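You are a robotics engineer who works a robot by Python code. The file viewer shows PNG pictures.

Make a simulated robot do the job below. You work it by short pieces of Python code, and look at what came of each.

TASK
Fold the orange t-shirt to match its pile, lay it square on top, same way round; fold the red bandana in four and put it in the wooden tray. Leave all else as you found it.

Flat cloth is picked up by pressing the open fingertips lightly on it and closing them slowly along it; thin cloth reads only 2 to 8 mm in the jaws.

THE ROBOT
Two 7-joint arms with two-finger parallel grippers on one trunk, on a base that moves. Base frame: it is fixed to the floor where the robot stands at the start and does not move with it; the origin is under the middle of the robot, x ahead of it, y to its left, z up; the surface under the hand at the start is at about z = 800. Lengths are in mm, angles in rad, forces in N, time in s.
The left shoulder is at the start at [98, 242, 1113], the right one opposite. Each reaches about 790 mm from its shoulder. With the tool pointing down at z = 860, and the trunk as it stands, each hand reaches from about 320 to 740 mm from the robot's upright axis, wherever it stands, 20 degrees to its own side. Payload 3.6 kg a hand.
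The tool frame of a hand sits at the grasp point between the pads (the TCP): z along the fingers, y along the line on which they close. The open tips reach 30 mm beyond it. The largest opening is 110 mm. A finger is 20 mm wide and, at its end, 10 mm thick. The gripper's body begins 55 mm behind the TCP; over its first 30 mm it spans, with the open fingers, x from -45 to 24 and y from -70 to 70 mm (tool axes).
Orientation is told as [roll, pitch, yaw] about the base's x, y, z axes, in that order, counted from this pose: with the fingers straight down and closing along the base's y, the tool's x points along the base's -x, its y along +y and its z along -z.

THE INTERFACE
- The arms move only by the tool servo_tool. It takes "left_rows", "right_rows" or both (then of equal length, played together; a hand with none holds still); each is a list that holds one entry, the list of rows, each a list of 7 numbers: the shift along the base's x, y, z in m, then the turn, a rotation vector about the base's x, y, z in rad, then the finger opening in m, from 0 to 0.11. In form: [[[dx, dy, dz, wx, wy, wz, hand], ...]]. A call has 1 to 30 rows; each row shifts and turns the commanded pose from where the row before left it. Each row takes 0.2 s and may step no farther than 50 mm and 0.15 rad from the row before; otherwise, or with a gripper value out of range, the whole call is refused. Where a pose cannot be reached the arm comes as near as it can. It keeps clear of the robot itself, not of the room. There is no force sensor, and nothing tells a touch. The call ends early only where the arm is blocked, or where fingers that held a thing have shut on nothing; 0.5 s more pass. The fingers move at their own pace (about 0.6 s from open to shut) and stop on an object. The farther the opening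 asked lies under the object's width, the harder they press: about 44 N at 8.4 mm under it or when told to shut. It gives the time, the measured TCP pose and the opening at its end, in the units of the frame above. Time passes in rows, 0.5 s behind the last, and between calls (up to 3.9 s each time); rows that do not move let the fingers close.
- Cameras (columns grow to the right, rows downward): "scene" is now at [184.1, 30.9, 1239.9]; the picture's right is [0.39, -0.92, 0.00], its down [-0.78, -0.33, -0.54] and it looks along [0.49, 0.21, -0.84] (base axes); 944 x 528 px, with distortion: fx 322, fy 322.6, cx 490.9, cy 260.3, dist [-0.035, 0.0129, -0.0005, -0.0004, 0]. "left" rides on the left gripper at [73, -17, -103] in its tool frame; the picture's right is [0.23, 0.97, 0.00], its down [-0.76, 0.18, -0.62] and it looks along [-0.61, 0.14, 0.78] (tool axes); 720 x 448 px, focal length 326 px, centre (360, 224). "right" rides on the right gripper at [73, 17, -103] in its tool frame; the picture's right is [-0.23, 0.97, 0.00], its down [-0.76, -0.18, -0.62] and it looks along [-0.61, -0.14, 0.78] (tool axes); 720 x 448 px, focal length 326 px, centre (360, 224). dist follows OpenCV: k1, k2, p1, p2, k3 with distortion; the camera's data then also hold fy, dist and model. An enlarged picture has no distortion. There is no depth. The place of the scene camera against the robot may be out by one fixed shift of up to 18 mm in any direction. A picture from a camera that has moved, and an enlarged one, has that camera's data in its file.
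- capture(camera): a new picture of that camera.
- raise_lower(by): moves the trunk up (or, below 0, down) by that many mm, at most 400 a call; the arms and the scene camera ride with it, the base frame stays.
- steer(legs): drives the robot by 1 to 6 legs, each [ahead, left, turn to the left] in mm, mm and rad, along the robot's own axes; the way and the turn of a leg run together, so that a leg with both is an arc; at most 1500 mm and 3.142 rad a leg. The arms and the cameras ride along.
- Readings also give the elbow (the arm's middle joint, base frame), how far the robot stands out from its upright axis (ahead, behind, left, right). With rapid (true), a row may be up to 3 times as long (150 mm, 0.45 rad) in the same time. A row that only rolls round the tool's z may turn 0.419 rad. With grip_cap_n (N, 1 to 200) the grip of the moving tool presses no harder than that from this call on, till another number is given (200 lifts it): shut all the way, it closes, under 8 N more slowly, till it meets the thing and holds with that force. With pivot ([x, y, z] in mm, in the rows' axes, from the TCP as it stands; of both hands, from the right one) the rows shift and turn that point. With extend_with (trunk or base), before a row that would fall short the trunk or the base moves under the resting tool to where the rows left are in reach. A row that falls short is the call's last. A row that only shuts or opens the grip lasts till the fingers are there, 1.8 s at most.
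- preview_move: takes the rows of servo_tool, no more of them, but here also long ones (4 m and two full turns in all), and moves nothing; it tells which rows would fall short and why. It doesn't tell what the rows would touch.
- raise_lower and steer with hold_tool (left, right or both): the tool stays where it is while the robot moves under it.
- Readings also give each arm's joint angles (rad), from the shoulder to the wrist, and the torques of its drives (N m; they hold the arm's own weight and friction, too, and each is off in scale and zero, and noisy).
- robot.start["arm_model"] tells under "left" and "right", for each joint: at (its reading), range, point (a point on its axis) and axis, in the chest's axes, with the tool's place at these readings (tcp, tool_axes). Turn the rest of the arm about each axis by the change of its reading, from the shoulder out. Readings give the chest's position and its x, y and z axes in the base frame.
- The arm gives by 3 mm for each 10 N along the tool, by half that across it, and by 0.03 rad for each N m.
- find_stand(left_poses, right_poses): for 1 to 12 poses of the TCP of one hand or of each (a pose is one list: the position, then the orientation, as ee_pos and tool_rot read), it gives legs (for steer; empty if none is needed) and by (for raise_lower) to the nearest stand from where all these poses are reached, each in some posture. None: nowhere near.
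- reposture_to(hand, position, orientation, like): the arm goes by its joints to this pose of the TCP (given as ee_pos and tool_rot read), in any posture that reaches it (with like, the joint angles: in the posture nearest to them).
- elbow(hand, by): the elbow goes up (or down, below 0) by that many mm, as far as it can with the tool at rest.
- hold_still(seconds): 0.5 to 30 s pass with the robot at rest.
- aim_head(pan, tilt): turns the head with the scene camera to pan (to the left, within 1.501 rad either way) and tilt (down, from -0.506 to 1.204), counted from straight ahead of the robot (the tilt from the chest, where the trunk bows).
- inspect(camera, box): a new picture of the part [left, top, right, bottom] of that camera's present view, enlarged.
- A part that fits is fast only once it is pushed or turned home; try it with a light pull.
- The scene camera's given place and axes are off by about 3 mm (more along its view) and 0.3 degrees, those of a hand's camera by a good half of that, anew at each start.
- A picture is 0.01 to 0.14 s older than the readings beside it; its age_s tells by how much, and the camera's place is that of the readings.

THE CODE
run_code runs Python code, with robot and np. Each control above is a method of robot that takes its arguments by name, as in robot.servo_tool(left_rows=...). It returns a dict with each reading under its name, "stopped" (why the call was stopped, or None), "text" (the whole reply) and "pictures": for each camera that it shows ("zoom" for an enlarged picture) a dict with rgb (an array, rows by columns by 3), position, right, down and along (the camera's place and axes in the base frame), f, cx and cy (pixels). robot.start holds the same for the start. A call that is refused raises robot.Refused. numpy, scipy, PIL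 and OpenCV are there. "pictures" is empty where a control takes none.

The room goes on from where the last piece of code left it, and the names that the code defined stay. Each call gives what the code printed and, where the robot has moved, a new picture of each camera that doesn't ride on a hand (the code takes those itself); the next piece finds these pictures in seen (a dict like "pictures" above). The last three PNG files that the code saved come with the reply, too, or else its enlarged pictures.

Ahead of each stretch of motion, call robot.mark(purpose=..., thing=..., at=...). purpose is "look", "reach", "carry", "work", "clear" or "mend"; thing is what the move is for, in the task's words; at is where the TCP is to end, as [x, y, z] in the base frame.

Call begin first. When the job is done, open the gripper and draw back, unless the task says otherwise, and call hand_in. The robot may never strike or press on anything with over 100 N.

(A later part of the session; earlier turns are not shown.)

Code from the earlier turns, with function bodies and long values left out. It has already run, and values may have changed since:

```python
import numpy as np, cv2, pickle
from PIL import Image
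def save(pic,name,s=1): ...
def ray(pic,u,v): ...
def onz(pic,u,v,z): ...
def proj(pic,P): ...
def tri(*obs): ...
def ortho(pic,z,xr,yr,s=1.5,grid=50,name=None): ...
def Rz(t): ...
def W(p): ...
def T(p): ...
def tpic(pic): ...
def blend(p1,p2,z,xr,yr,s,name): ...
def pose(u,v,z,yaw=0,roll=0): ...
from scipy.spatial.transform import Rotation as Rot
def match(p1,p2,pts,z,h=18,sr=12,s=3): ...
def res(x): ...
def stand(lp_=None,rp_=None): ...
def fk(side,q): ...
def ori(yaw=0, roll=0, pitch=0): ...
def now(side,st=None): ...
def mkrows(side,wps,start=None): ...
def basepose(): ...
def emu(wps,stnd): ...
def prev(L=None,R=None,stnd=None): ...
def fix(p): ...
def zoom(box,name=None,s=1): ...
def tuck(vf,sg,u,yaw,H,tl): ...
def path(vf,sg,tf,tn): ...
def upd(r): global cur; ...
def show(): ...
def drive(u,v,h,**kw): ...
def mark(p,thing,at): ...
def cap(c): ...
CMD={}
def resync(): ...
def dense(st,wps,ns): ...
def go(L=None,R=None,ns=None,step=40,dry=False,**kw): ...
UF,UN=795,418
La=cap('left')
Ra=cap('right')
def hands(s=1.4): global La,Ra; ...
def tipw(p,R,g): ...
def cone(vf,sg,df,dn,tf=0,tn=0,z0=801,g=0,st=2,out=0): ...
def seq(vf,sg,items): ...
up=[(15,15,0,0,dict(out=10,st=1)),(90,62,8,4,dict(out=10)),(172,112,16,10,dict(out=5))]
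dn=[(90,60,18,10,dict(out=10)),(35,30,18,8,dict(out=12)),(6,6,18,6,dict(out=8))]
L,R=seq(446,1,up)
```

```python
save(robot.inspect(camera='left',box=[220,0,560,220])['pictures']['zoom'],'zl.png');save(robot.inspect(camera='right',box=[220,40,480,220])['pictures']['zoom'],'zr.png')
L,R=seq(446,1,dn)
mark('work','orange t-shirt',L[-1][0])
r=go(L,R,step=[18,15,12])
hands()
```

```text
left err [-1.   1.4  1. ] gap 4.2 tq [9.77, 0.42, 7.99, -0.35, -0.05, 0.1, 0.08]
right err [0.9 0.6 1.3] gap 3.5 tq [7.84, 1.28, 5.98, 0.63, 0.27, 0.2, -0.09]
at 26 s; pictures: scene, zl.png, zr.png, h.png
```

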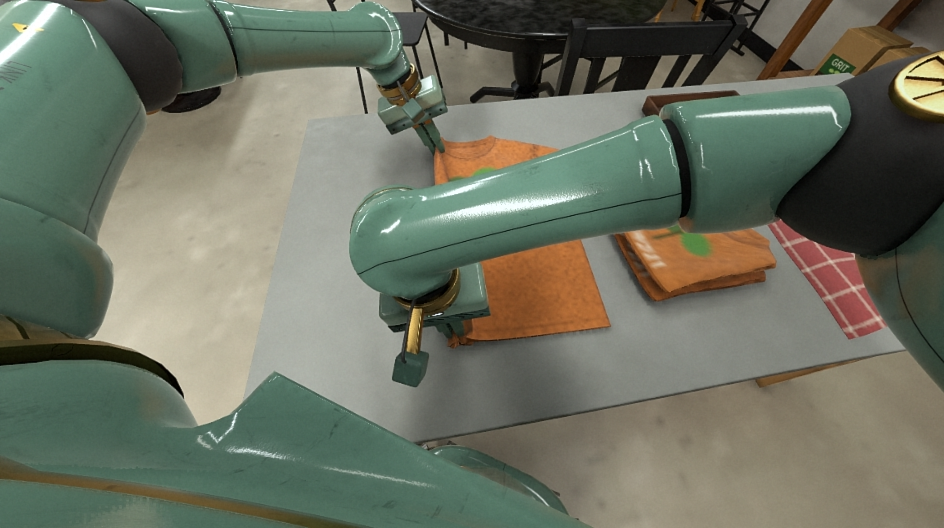

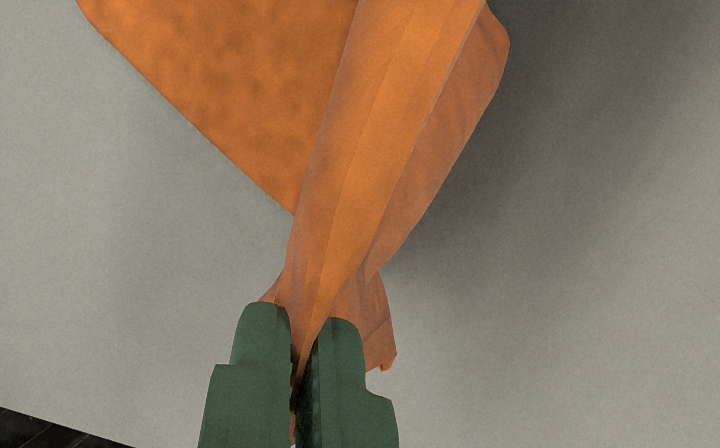

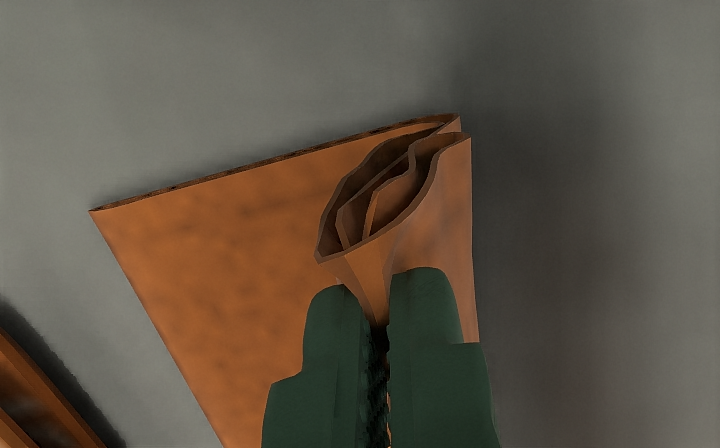

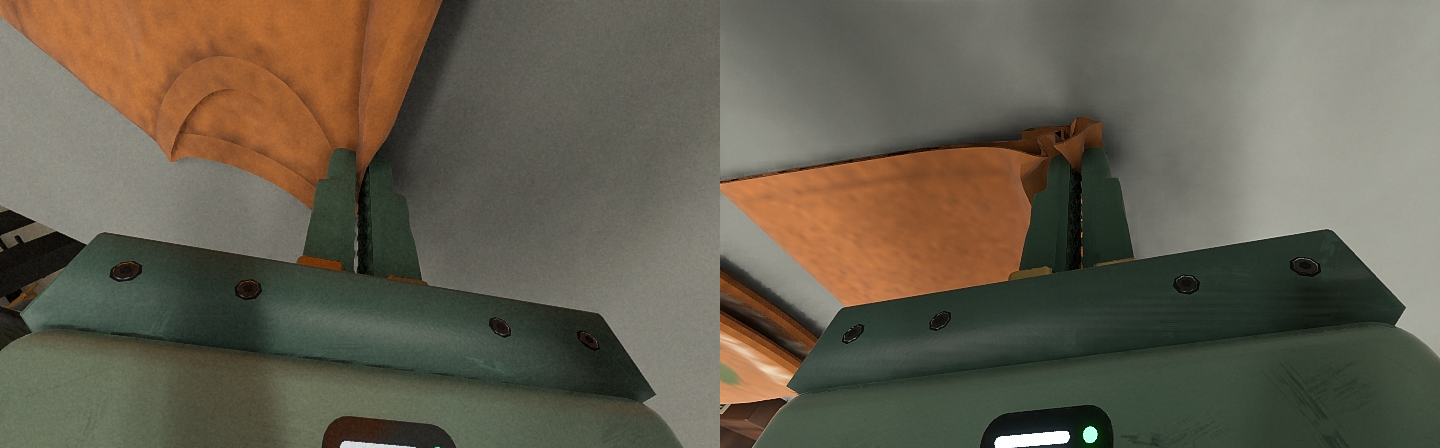

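```python
save(robot.inspect(camera='right',box=[240,80,420,200])['pictures']['zoom'],'zr.png',1.4)
ZA=zoom([400,300,540,378],'z.png');ZB=zoom([400,110,560,200],'z2.png')
```

```text
at 26 s; pictures: zr.png, z.png, z2.png
```

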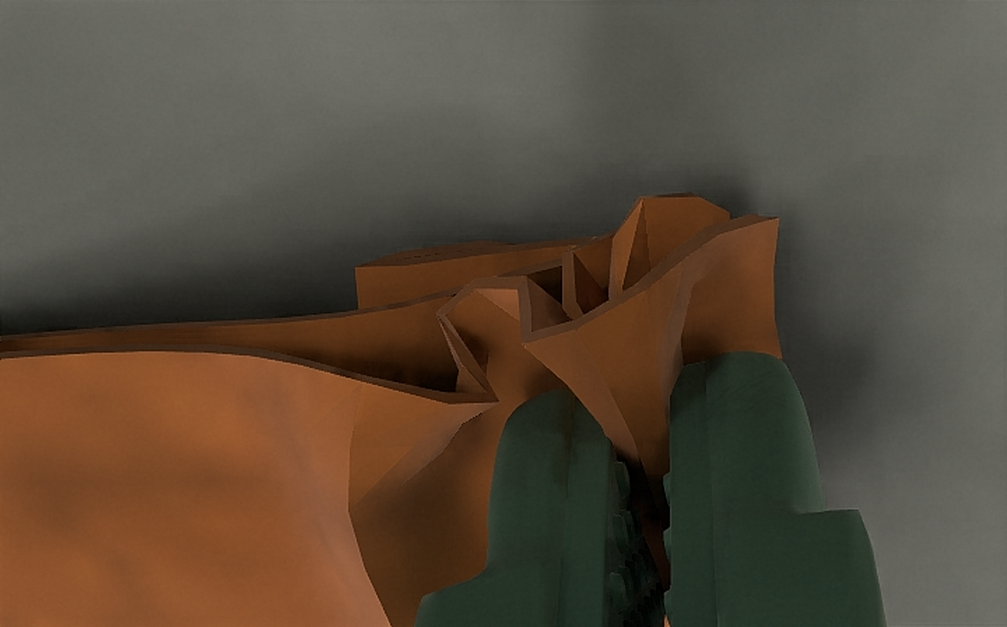

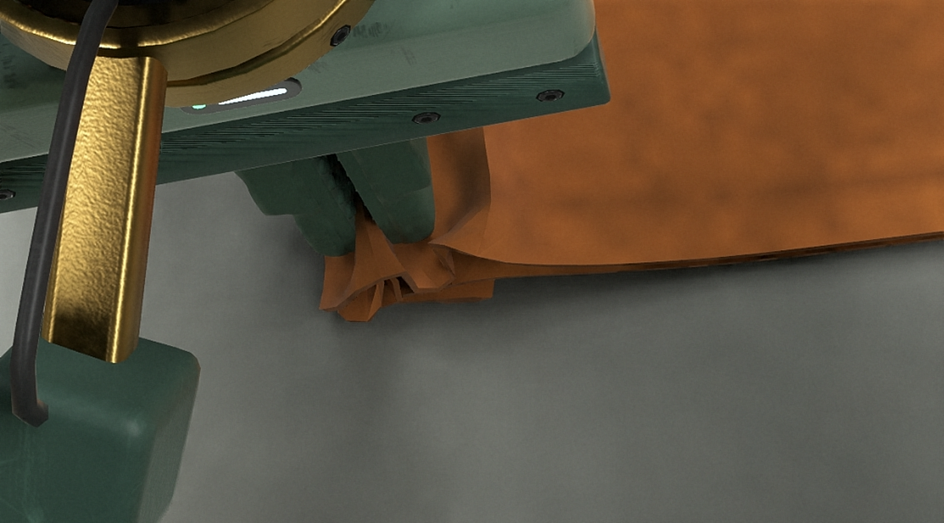

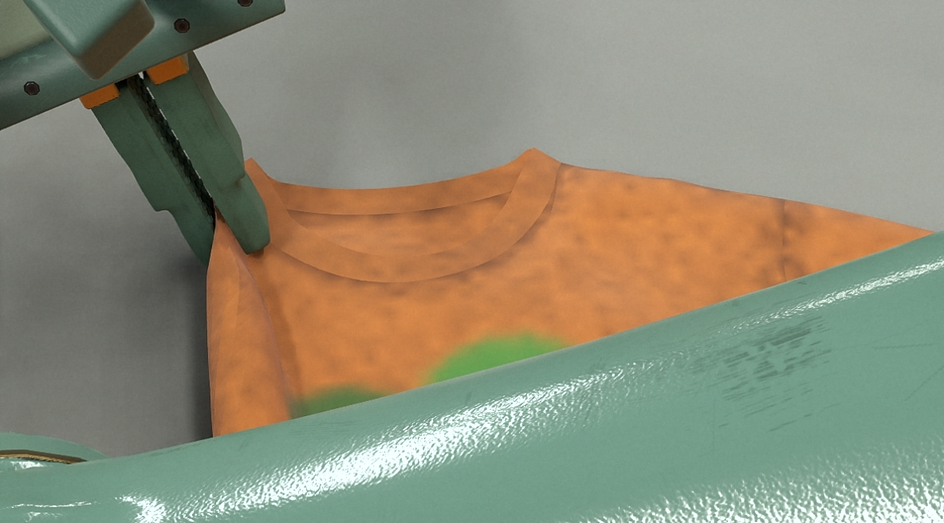

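```python
L=[tipw((UF+2,465,809),ori(0,-18),24),tipw((UF,478,840),ori(0,-12),30),((UF-10,440,930),ori(),50)]
R=[tipw((UN-2,464,809),ori(0,-3),24),tipw((UN-2,470,840),ori(0,0),30),((UN,400,930),ori(),50)]
go(L,R,dry=True)
mark('clear','orange t-shirt',L[-1][0])
r=go(L,R,ns=[3,3,3]);show()
hands()
```

```text
5 every row is in reach
left err [-1.   0.8  1.4] gap 50.0 tq [10.54, -1.24, 7.65, -1.0, -0.16, -0.09, 0.03]
right err [0.  0.2 0.4] gap 50.0 tq [9.94, 2.35, 6.65, -0.6, 0.21, -0.08, -0.09]
left [784.  440.8 931.4] [ 0.1 -0.2  0.2] gap 50.0 q [2.051, 0.681, -2.042, 1.162, 2.382, -1.649, 1.463]
right [418.  400.2 930.4] [-0.1  0.1 -0.3] gap 50.0 q [2.021, -0.12, -1.721, 1.812, 2.227, -1.602, 1.812]
base [ 78.  492.2 -32.3] t 28.1
at 28 s; pictures: scene, h.png
```

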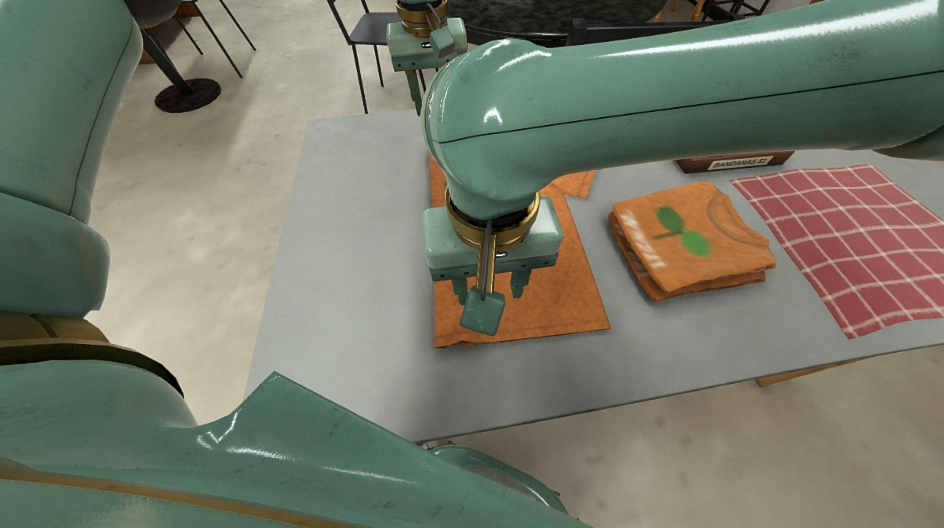

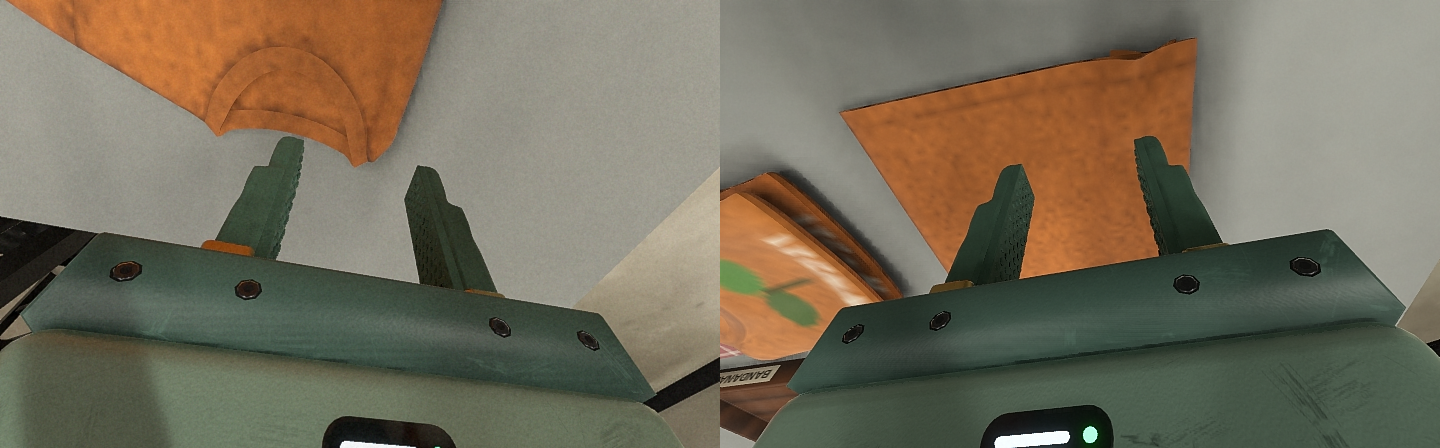

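```python
ZA=zoom([380,130,660,370])
a=ortho(tpic(La),802,(360,880),(100,560),1.4);b=ortho(tpic(Ra),802,(360,880),(100,560),1.4)
Image.fromarray(np.hstack([a,b])).save('o.png');ortho(tpic(ZA),802,(360,880),(100,560),1.4,name='o2.png')
save(robot.inspect(camera='right',box=[340,10,520,110])['pictures']['zoom'],'zr.png',1.4)
```

```text
at 28 s; pictures: o.png, o2.png, zr.png
```

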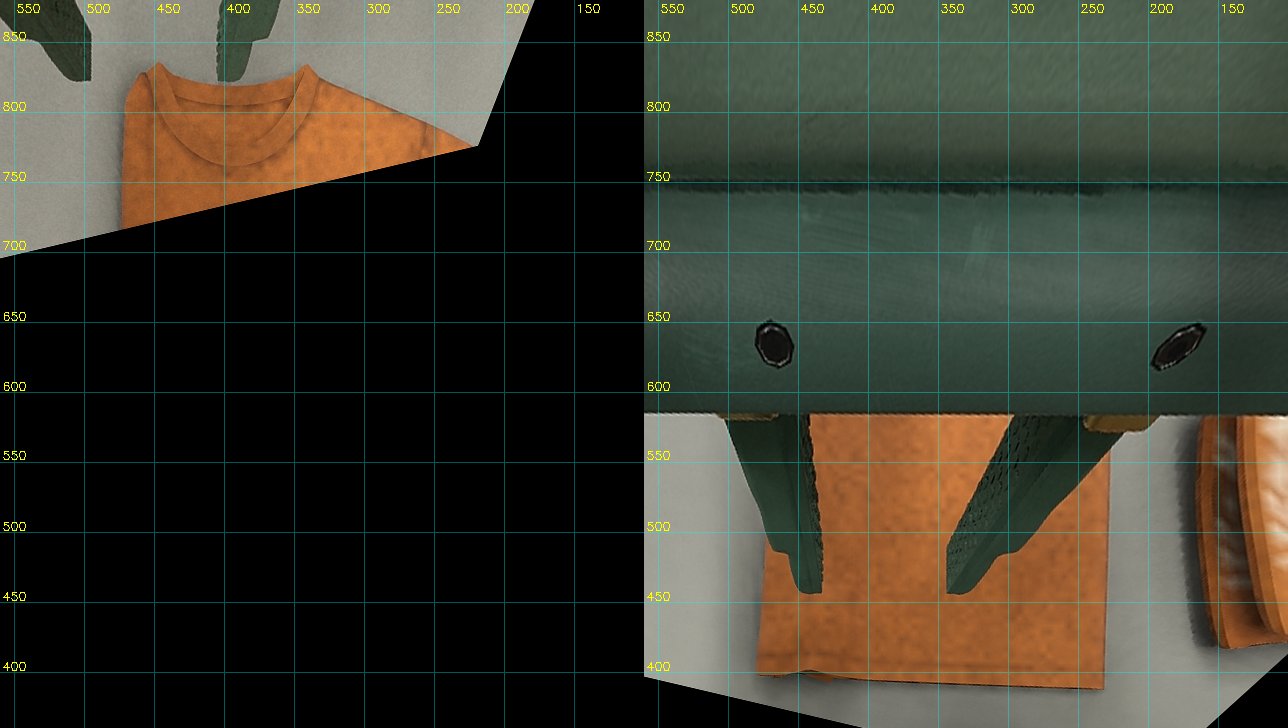

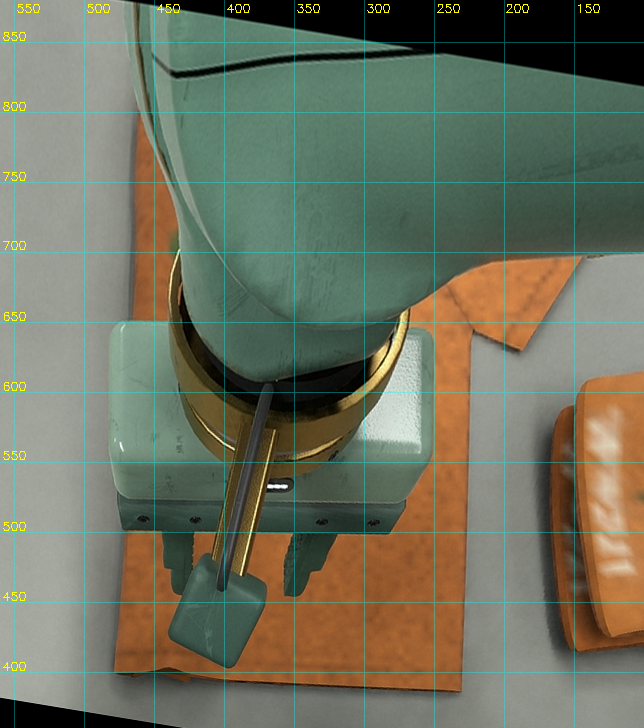

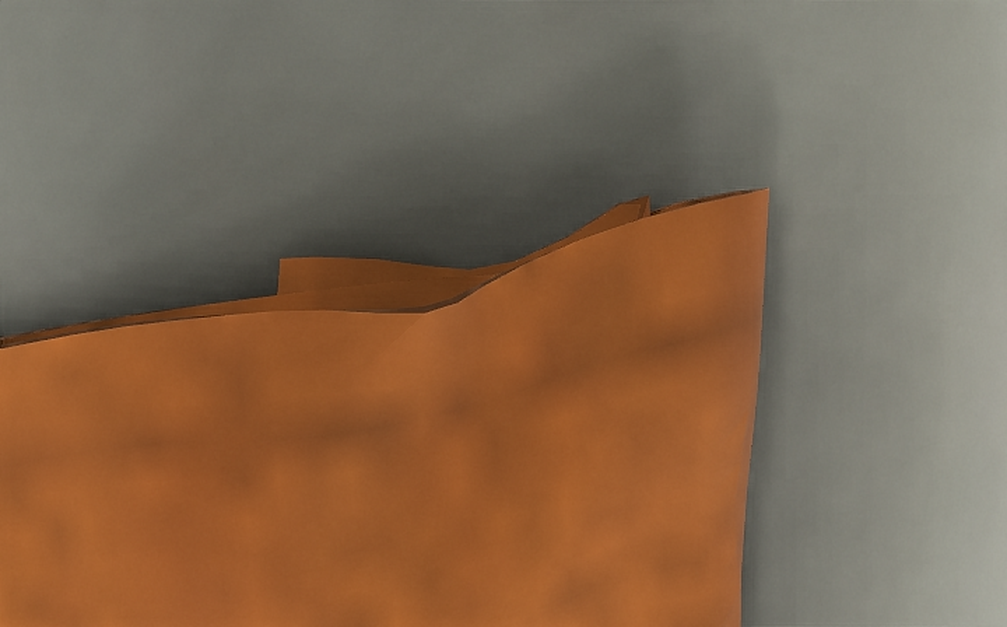

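```python
UF,UN=786,412
up2=[(15,15,0,0,dict(out=6,st=1)),(85,56,8,6,dict(out=6)),(162,102,14,14,dict(out=2))]
dn2=[(85,55,18,18,dict(out=6)),(35,30,20,20,dict(out=8)),(9,9,20,20,dict(out=4))]
L,R=seq(298,-1,up2+dn2)
L=[((UF,298,850),ori(),50),((UF,298,827),ori(),50)]+L+[tipw((UF,275,840),ori(0,14),30)];R=[((UN,300,850),ori(),50),((UN,300,827),ori(),50)]+R+[tipw((UN,275,840),ori(0,14),30)]
print(prev(L,R)['text'])
for stnd in [(78,440,-34),(78,420,-33),(78,400,-33),(70,400,-35),(85,420,-35),(80,380,-32)]:
    print(stnd,prev(L,R,stnd)['text'][:250])
```

```text
left hand would fall short: row 1, 2, 7, 8, 9 (row 1: the arm is stretched; short by 9.0 mm and 0.0 rad; the last pose is in reach with the trunk moved by -150.0 mm; with extend_with the robot looks for a place from which the rows are in reach)
(78, 440, -34) left hand would fall short: row 8, 9 (row 8: the arm is stretched; short by 26.0 mm and 0.0 rad; the last pose is in reach with the trunk moved by -150.0 mm; with extend_with the robot looks for a place from which the rows are in reach)
(78, 420, -33) left hand would fall short: row 8, 9 (row 8: the arm is stretched; short by 11.0 mm and 0.0 rad; the last pose is in reach with the trunk moved by -150.0 mm; with extend_with the robot looks for a place from which the rows are in reach)
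(78, 400, -33) right hand would fall short: row 5 (row 5: the arm would meet the robot's body; short by 7.0 mm and 0.017 rad; another posture of the arm reaches the last pose; with extend_with the robot looks for a place from which the rows are in reach)
(70, 400, -35) every row is in reach
(85, 420, -35) right hand would fall short: row 5 (row 5: the arm would meet the robot's body; short by 22.0 mm and 0.052 rad; another posture of the arm reaches the last pose; with extend_with the robot looks for a place from which the rows are in reach)
(80, 380, -32) right hand would fall short: row 5, 6 (row 5: the arm would meet the robot's body; short by 33.0 mm and 0.087 rad; another posture of the arm reaches the last pose; with extend_with the robot looks for a place from which the rows are in reach)
at 28 s; pictures: scene
```

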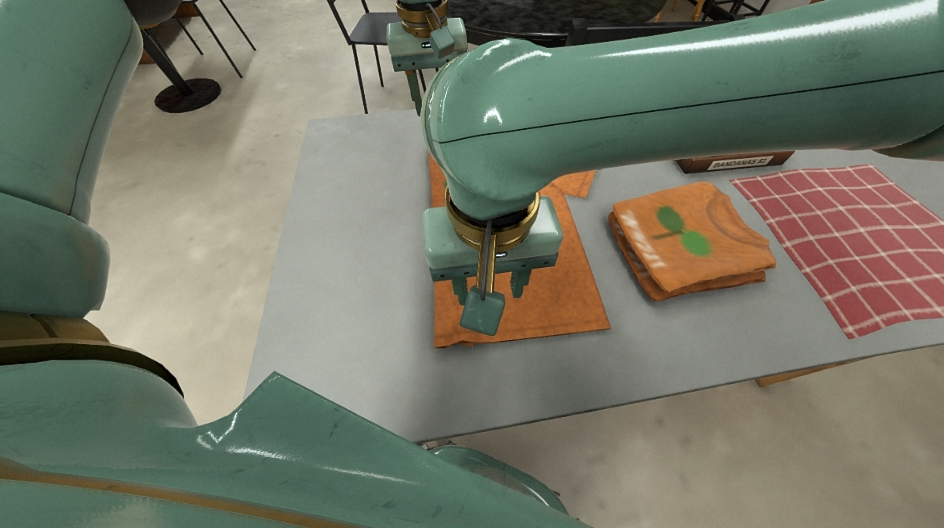

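```python
mark('reach','orange t-shirt',(UF,298,827))
r=drive(70,400,-35);resync();show()
print(prev(L,R)['text'])
hands()
a=ortho(tpic(La),802,(360,880),(100,560),1.4);b=ortho(tpic(Ra),802,(360,880),(100,560),1.4)
Image.fromarray(np.hstack([a,b])).save('o.png')
```

```text
left [772.  313.3 931.1] [-2.6 -0.   0.2] gap 50.0 q [2.049, 0.681, -2.042, 1.161, 2.382, -1.651, 1.463]
right [404.7 290.4 930. ] [-2.9  0.1 -0.2] gap 50.0 q [2.021, -0.122, -1.723, 1.808, 2.229, -1.604, 1.812]
base [ 71.1 400.2 -34.9] t 29.7
every row is in reach
at 30 s; pictures: scene, h.png, o.png
```

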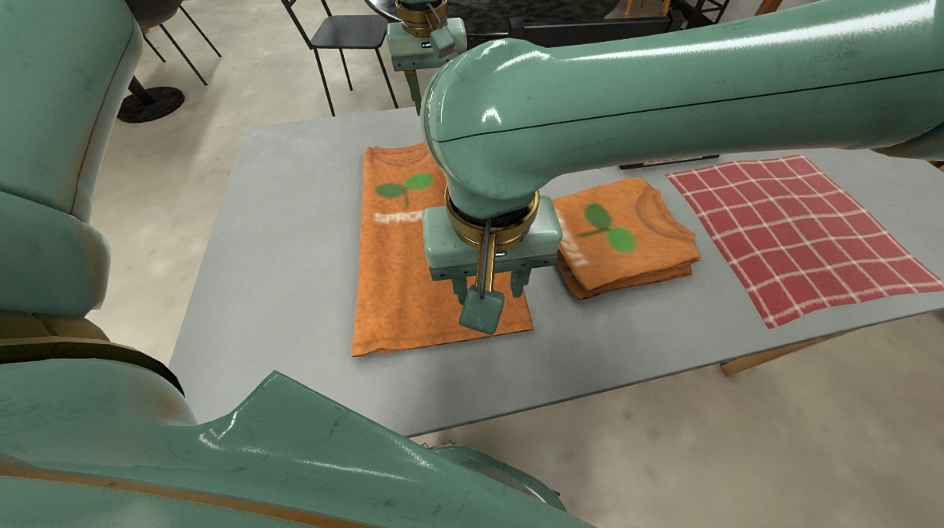

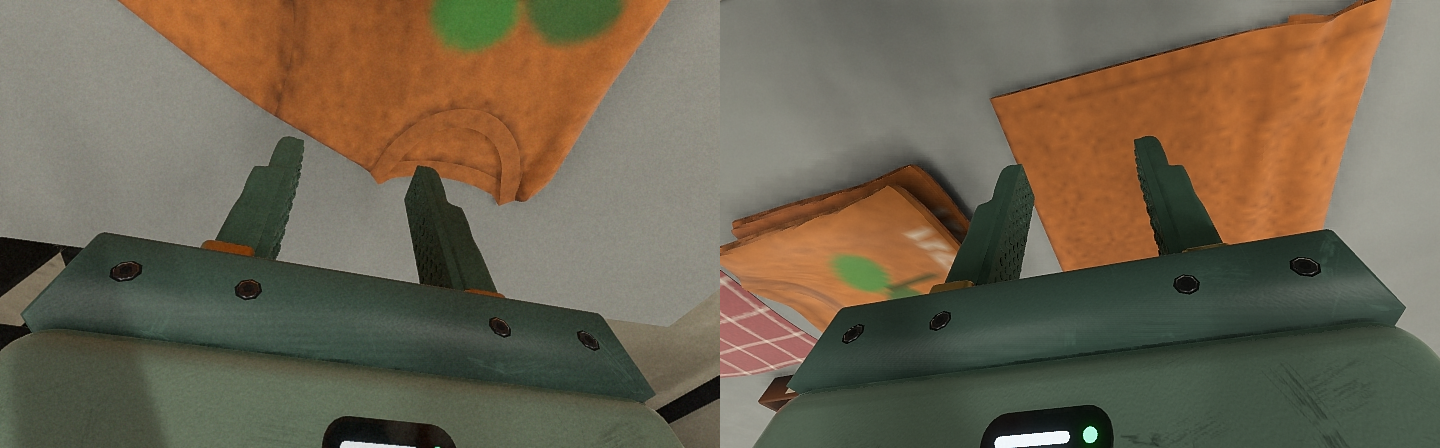

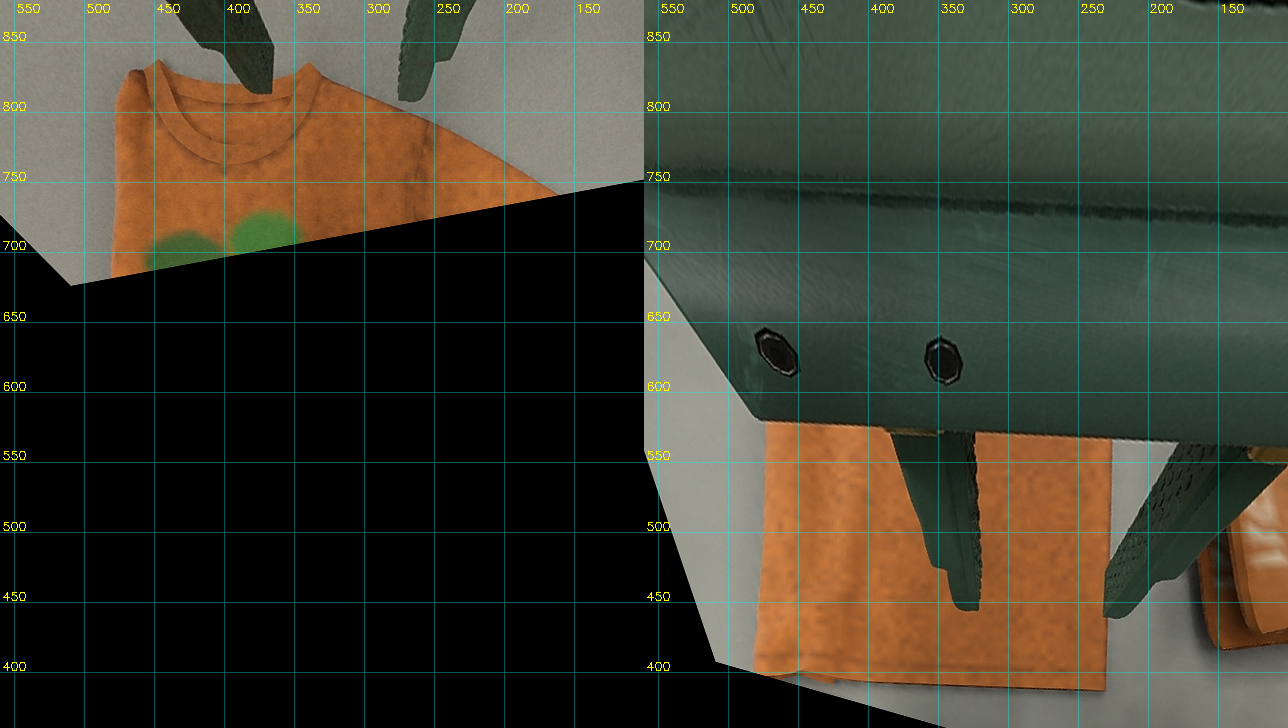

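```python
UF=784
r=go([((UF,298,845),ori(),50),((UF,298,827),ori(),50)],[((UN,300,845),ori(),50),((UN,300,827),ori(),50)],step=[30,6])
eL=now('left')[0][2]-827;eR=now('right')[0][2]-827
if 1.5<eL<8 and 1.5<eR<8:
    mark('work','orange t-shirt',(UF,298,827))
    r=go([((UF,298,827),ori(),0)]*2,[((UN,300,827),ori(),0)]*2,ns=[10,2])
hands();ZA=zoom([320,120,600,380],'z.png')
```

```text
left err [-0.2  0.6  4.7] gap 50.0 tq [8.17, -0.9, 5.01, -0.03, 0.24, -0.14, 0.06]
right err [-0.3  0.7  3.9] gap 50.0 tq [7.71, -0.46, 3.69, 0.7, 0.54, 0.24, -0.11]
left err [-0.2  0.   4.5] gap 5.2 tq [8.42, -0.36, 4.5, -0.29, -0.16, 0.12, 0.04]
right err [-0.2  1.1  3.9] gap 6.6 tq [7.89, 1.03, 3.83, 0.46, 0.2, -0.12, -0.1]
at 39 s; pictures: scene, h.png, z.png
```

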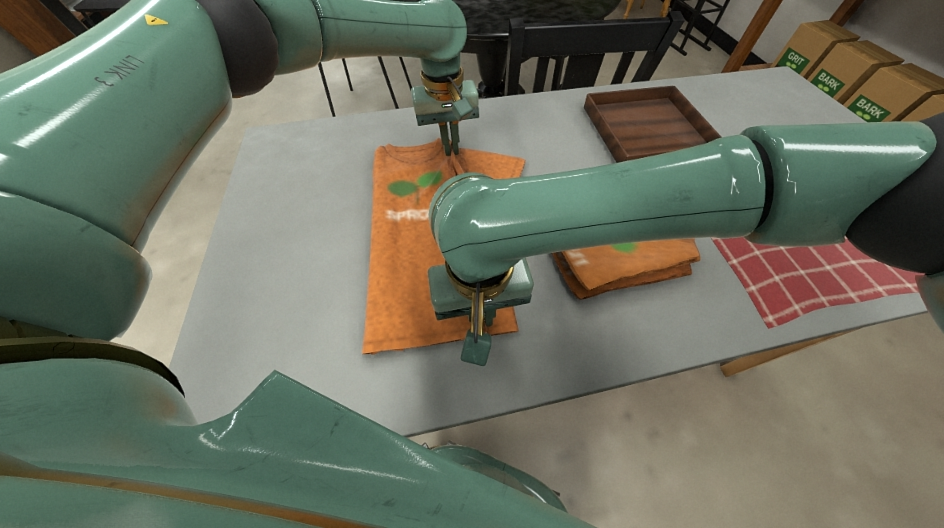

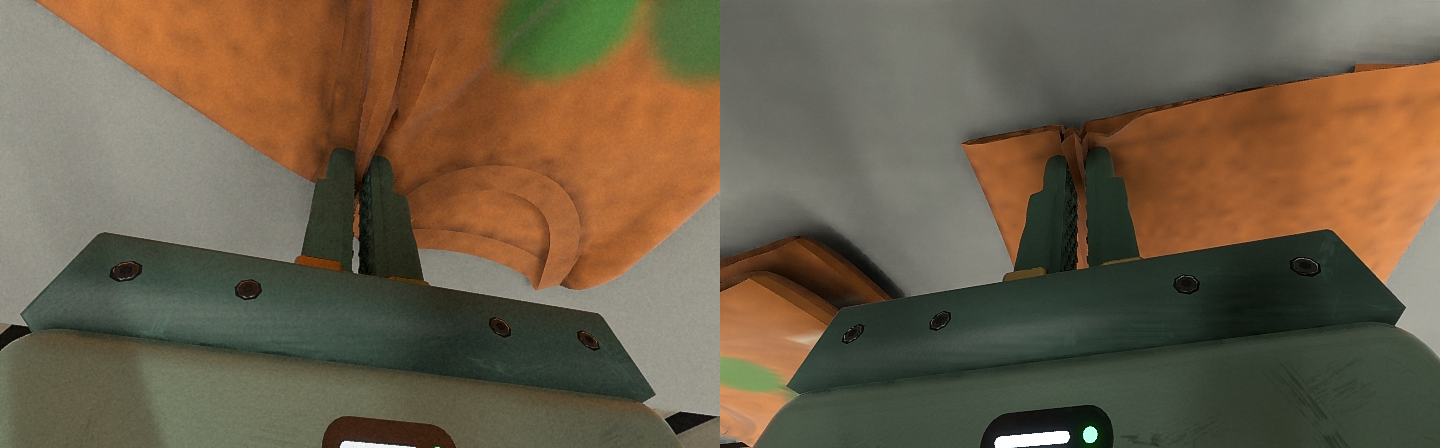

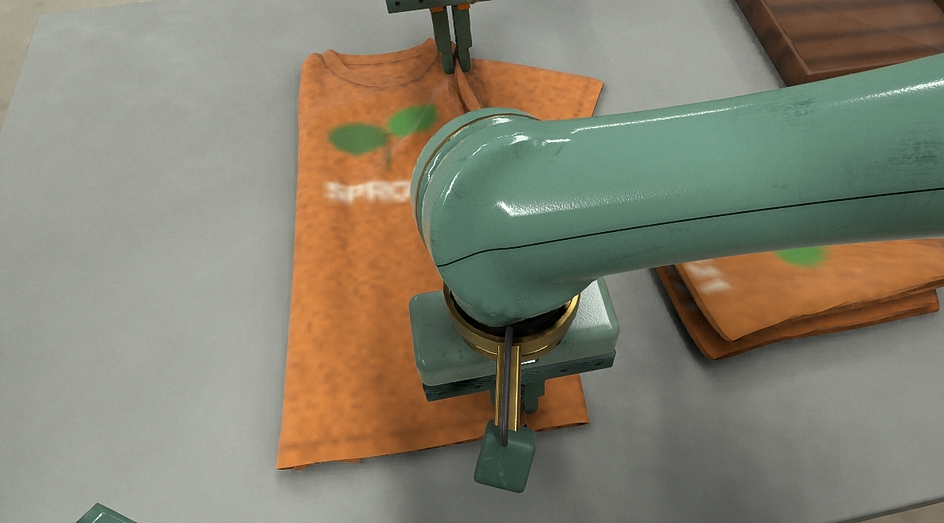

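```python
L,R=seq(298,-1,up2)
mark('work','orange t-shirt',L[-1][0])
r=go(L,R,step=[10,22,22])
hands();ZA=zoom([300,60,620,380],'z.png')
save(robot.inspect(camera='left',box=[200,0,560,240])['pictures']['zoom'],'zl.png')
```

```text
left err [-0.8  0.9 -0.2] gap 4.9 tq [8.58, -4.68, 7.78, -1.0, -0.34, -0.52, 0.04]
right err [-0.2  0.5 -0.5] gap 6.3 tq [8.85, 1.59, 7.5, 0.52, 0.3, 0.35, -0.1]
at 43 s; pictures: scene, h.png, z.png, zl.png
```

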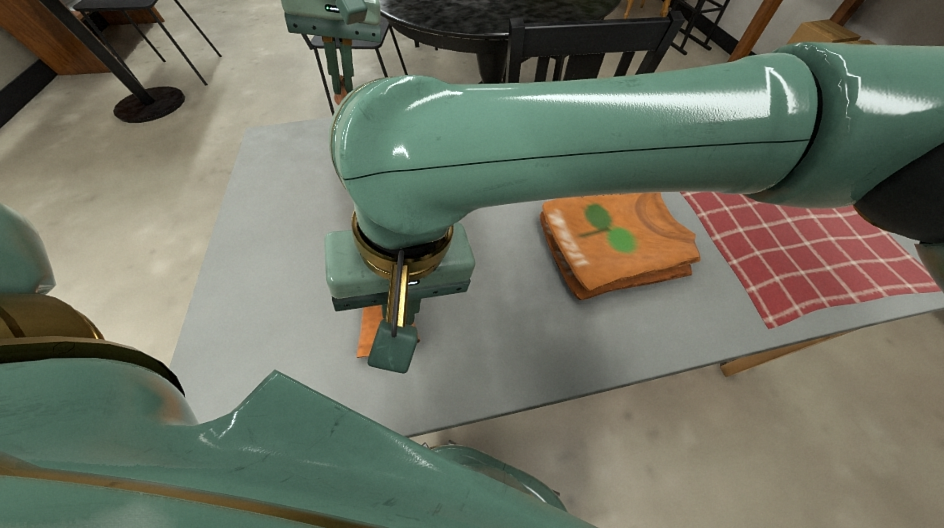

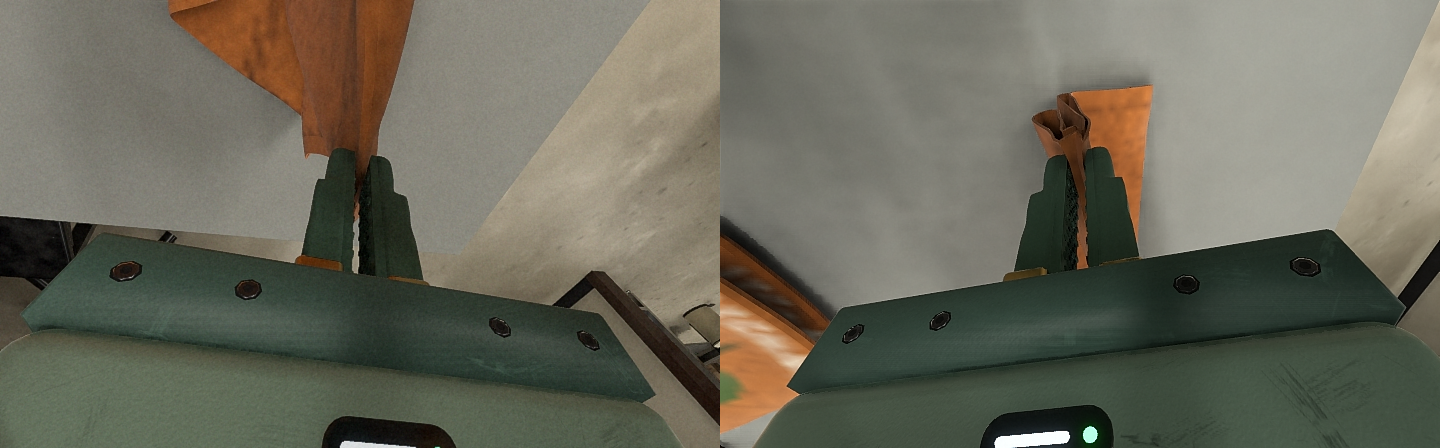

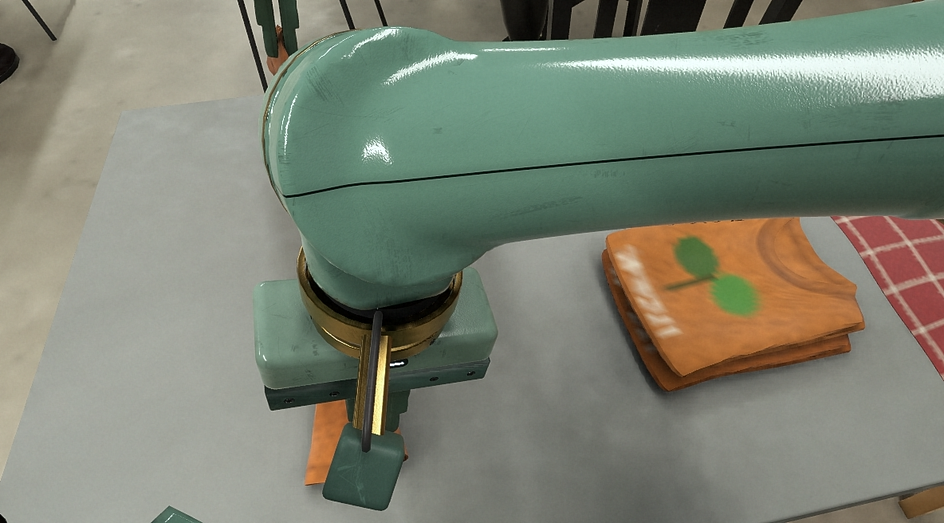

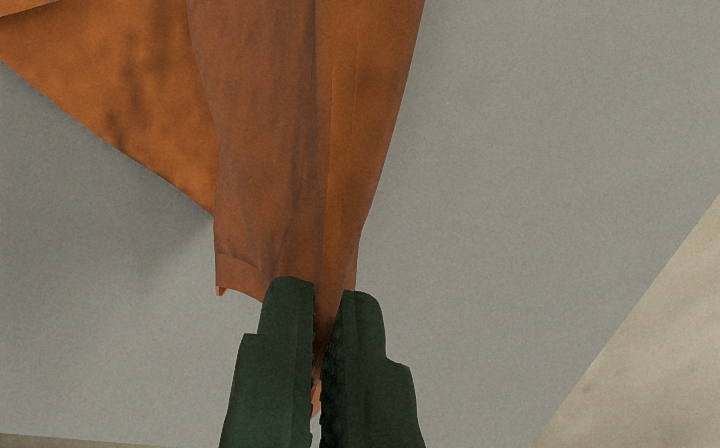

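```python
print('hem left',T(onz(Ra,432,86,808)).round(),'sleeve1',T(onz(La,170,14,802)).round(),T(onz(La,302,115,802)).round())
L,R=seq(298,-1,dn2)
mark('work','orange t-shirt',L[-1][0])
r=go(L,R,step=[16,14,11])
hands();ZA=zoom([320,120,600,380],'z.png')
save(robot.inspect(camera='right',box=[280,30,720,220])['pictures']['zoom'],'zr.png',1.4)
```

```text
hem left [395. 472. 808.] sleeve1 [757. 351. 802.] [806. 453. 802.]
left err [-0.9  1.   0.3] gap 4.9 tq [12.66, 0.6, 3.93, -1.15, -0.45, -0.35, 0.07]
right err [0.  0.4 0.1] gap 6.3 tq [10.25, -1.34, 7.32, 1.35, 0.32, 0.31, -0.1]
at 48 s; pictures: scene, h.png, z.png, zr.png
```

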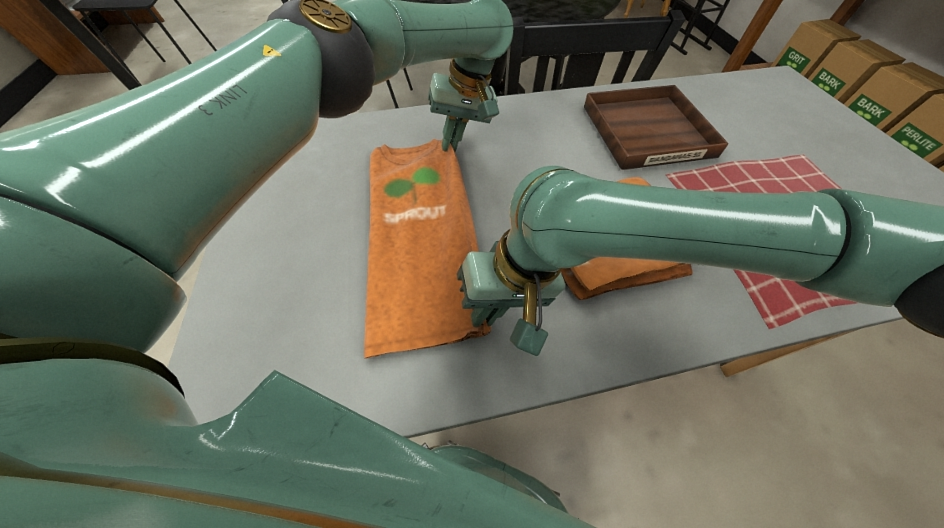

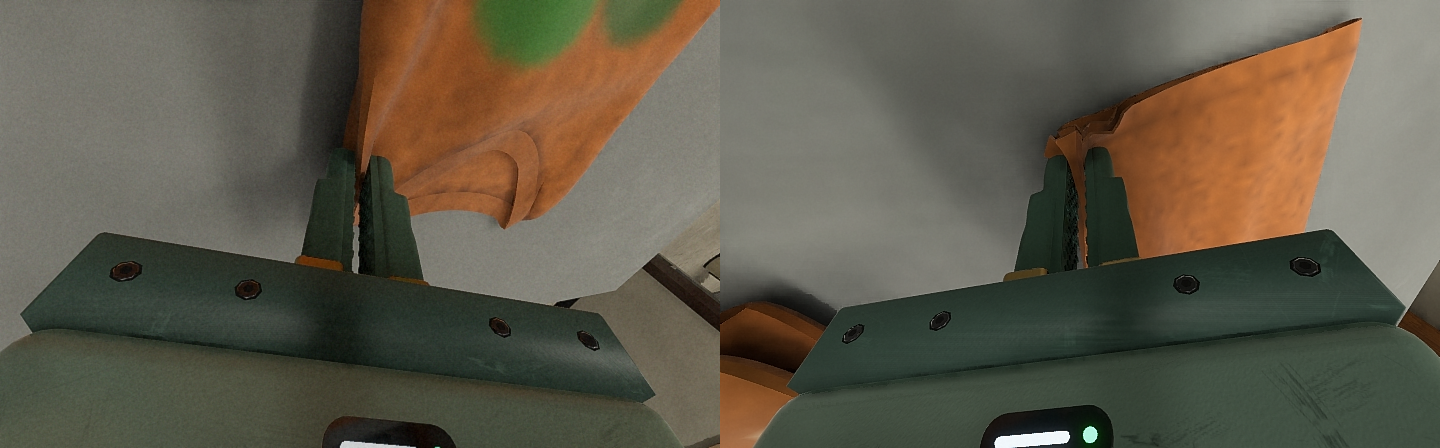

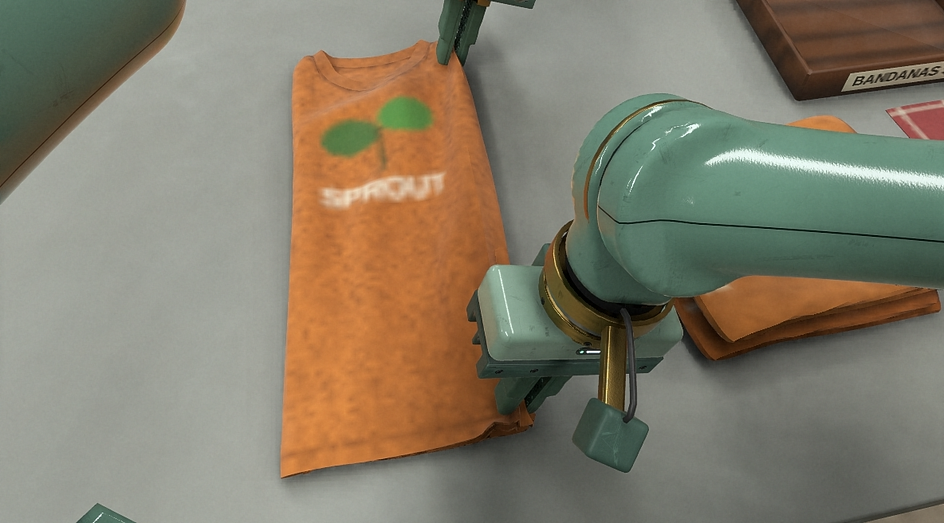

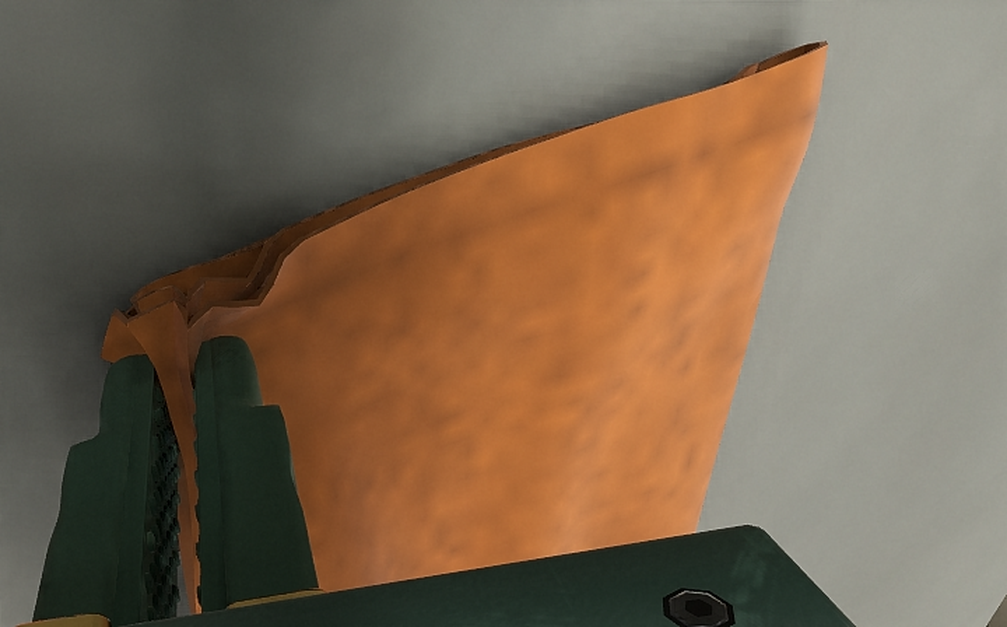

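```python
print('left edge',T(onz(ZA,282,477,805)).round(),T(onz(ZA,293,70,808)).round(),'tips',[(CMD[s][0]-CMD[s][1]@[0,0,30]).round() for s in CMD])
def pair(c,z,yaw,half=66,lean=0,tilt=0,g=0):
    # c: middle between the tips; yaw: collar direction; lean: hands lean apart; tilt: hands lean toward the hem/fold side
    Y=Rz(np.radians(yaw));o=[]
    for sg in(1,-1):
        R=Y@Rot.from_euler('y',-tilt,degrees=True).as_matrix()@ori(-90*sg,-sg*lean)
        o.append(tipw(np.array([c[0],c[1],z])+Y@np.array([0,sg*half,0]),R,g))
    return o
def pseq(items):
    w=[pair(*a[:3],**(a[3] if len(a)>3 else {})) for a in items];return [x[0] for x in w],[x[1] for x in w]
for lean in(0,6):
  k=dict(lean=lean)
  A=[((609,372),900,0,k),((609,372),800,0,k),((609,372),1050,0,k)]
  B=[((560,170),1060,-45,k),((518,-45),1050,-85,k),((510,50),930,-85,k),((502,140),845,-85,dict(lean=lean,tilt=25))]
  for stnd in [(130,220,-10),(140,200,-8),(120,290,-8),(130,330,0)]:
    L,R=pseq(A);a=prev(L,R,stnd)['text'][:170];L,R=pseq(A+B);print(lean,stnd,a,'|',prev(L,R,stnd)['text'][:200])
```

```text
left edge [394. 461. 805.] [801. 448. 808.] tips [array([786., 303., 810.]), array([410., 303., 810.])]
0 (130, 220, -10) every row is in reach | left hand would fall short: row 5 (row 5: joint 2 at its end (1 is at the shoulder); short by 18.0 mm and 0.052 rad; the last pose is in reach with the trunk moved by 150.0 mm; with extend_with the ro
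0 (140, 200, -8) every row is in reach | left hand would fall short: row 5 (row 5: joint 2 at its end (1 is at the shoulder); short by 7.0 mm and 0.017 rad; the last pose is in reach with the trunk moved by 150.0 mm; with extend_with the rob
0 (120, 290, -8) every row is in reach | left hand would fall short: row 5, 6 (row 5: joint 2 at its end (1 is at the shoulder); short by 109.0 mm and 0.297 rad; the last pose is in reach with the trunk moved by 100.0 mm; with extend_with th
0 (130, 330, 0) every row is in reach | left hand would fall short: row 5, 6, 7 (row 5: joint 2 at its end (1 is at the shoulder); short by 204.0 mm and 0.559 rad; the last pose is in reach with the trunk moved by -200.0 mm; with extend_wit
6 (130, 220, -10) every row is in reach | left hand would fall short: row 5 (row 5: joint 2, 5 at its end (1 is at the shoulder); short by 23.0 mm and 0.052 rad; the last pose is in reach with the trunk moved by 50.0 mm; with extend_with the 
6 (140, 200, -8) every row is in reach | left hand would fall short: row 5 (row 5: joint 2, 5 at its end (1 is at the shoulder); short by 13.0 mm and 0.035 rad; the last pose is in reach with the trunk moved by 50.0 mm; with extend_with the 
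6 (120, 290, -8) every row is in reach | left hand would fall short: row 5, 6 (row 5: joint 2 at its end (1 is at the shoulder); short by 111.0 mm and 0.297 rad; another posture of the arm reaches the last pose; with extend_with the robot lo
6 (130, 330, 0) every row is in reach | left hand would fall short: row 5, 6, 7 (row 5: joint 2 at its end (1 is at the shoulder); short by 201.0 mm and 0.541 rad; the last pose is in reach with the trunk moved by -200.0 mm; with extend_wit
at 54 s; pictures: scene
```

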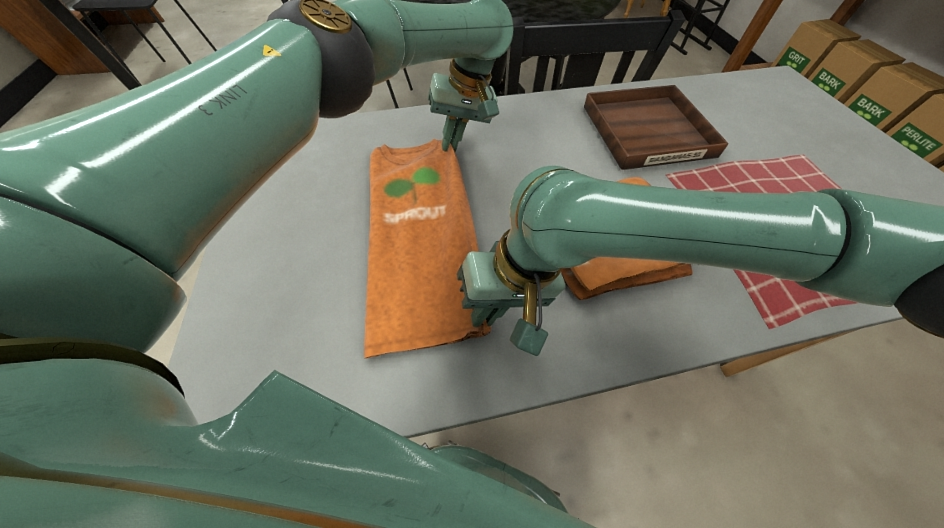

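```python
L=[tipw((UF+2,292,812),ori(0,20),24),tipw((UF,278,845),ori(0,14),30),((740,400,930),ori(-55),50),((660,440,960),ori(-110),60)]
R=[tipw((UN-2,293,812),ori(0,20),24),tipw((UN-2,278,845),ori(0,14),30),((450,250,930),ori(35),50),((490,210,960),ori(65),60)]
go(L,R,dry=True)
mark('clear','orange t-shirt',L[-1][0])
r=go(L,R,ns=[3,3,4,3],step=45);show()
hands();ZA=zoom([320,120,600,380],'z.png')
```

```text
17 every row is in reach
left err [-0.8  0.9  0.7] gap 59.8 tq [6.14, -2.81, 8.6, 0.0, -0.13, -0.2, 0.09]
right err [-0.3  0.6  1.1] gap 60.2 tq [12.07, 1.34, 7.21, 0.54, 0.17, 0.01, -0.12]
left [659.2 440.9 960.7] [-1.101e+02  0.000e+00  1.000e-01] gap 59.8 q [2.039, 1.26, -1.745, 1.95, 2.306, -1.958, 0.01]
right [489.7 210.6 961.1] [65.1  0.3  0. ] gap 60.2 q [1.834, -0.037, -1.504, 1.48, 2.279, -2.005, 0.44]
base [ 71.1 400.2 -34.9] t 62.9
at 63 s; pictures: scene, h.png, z.png
```

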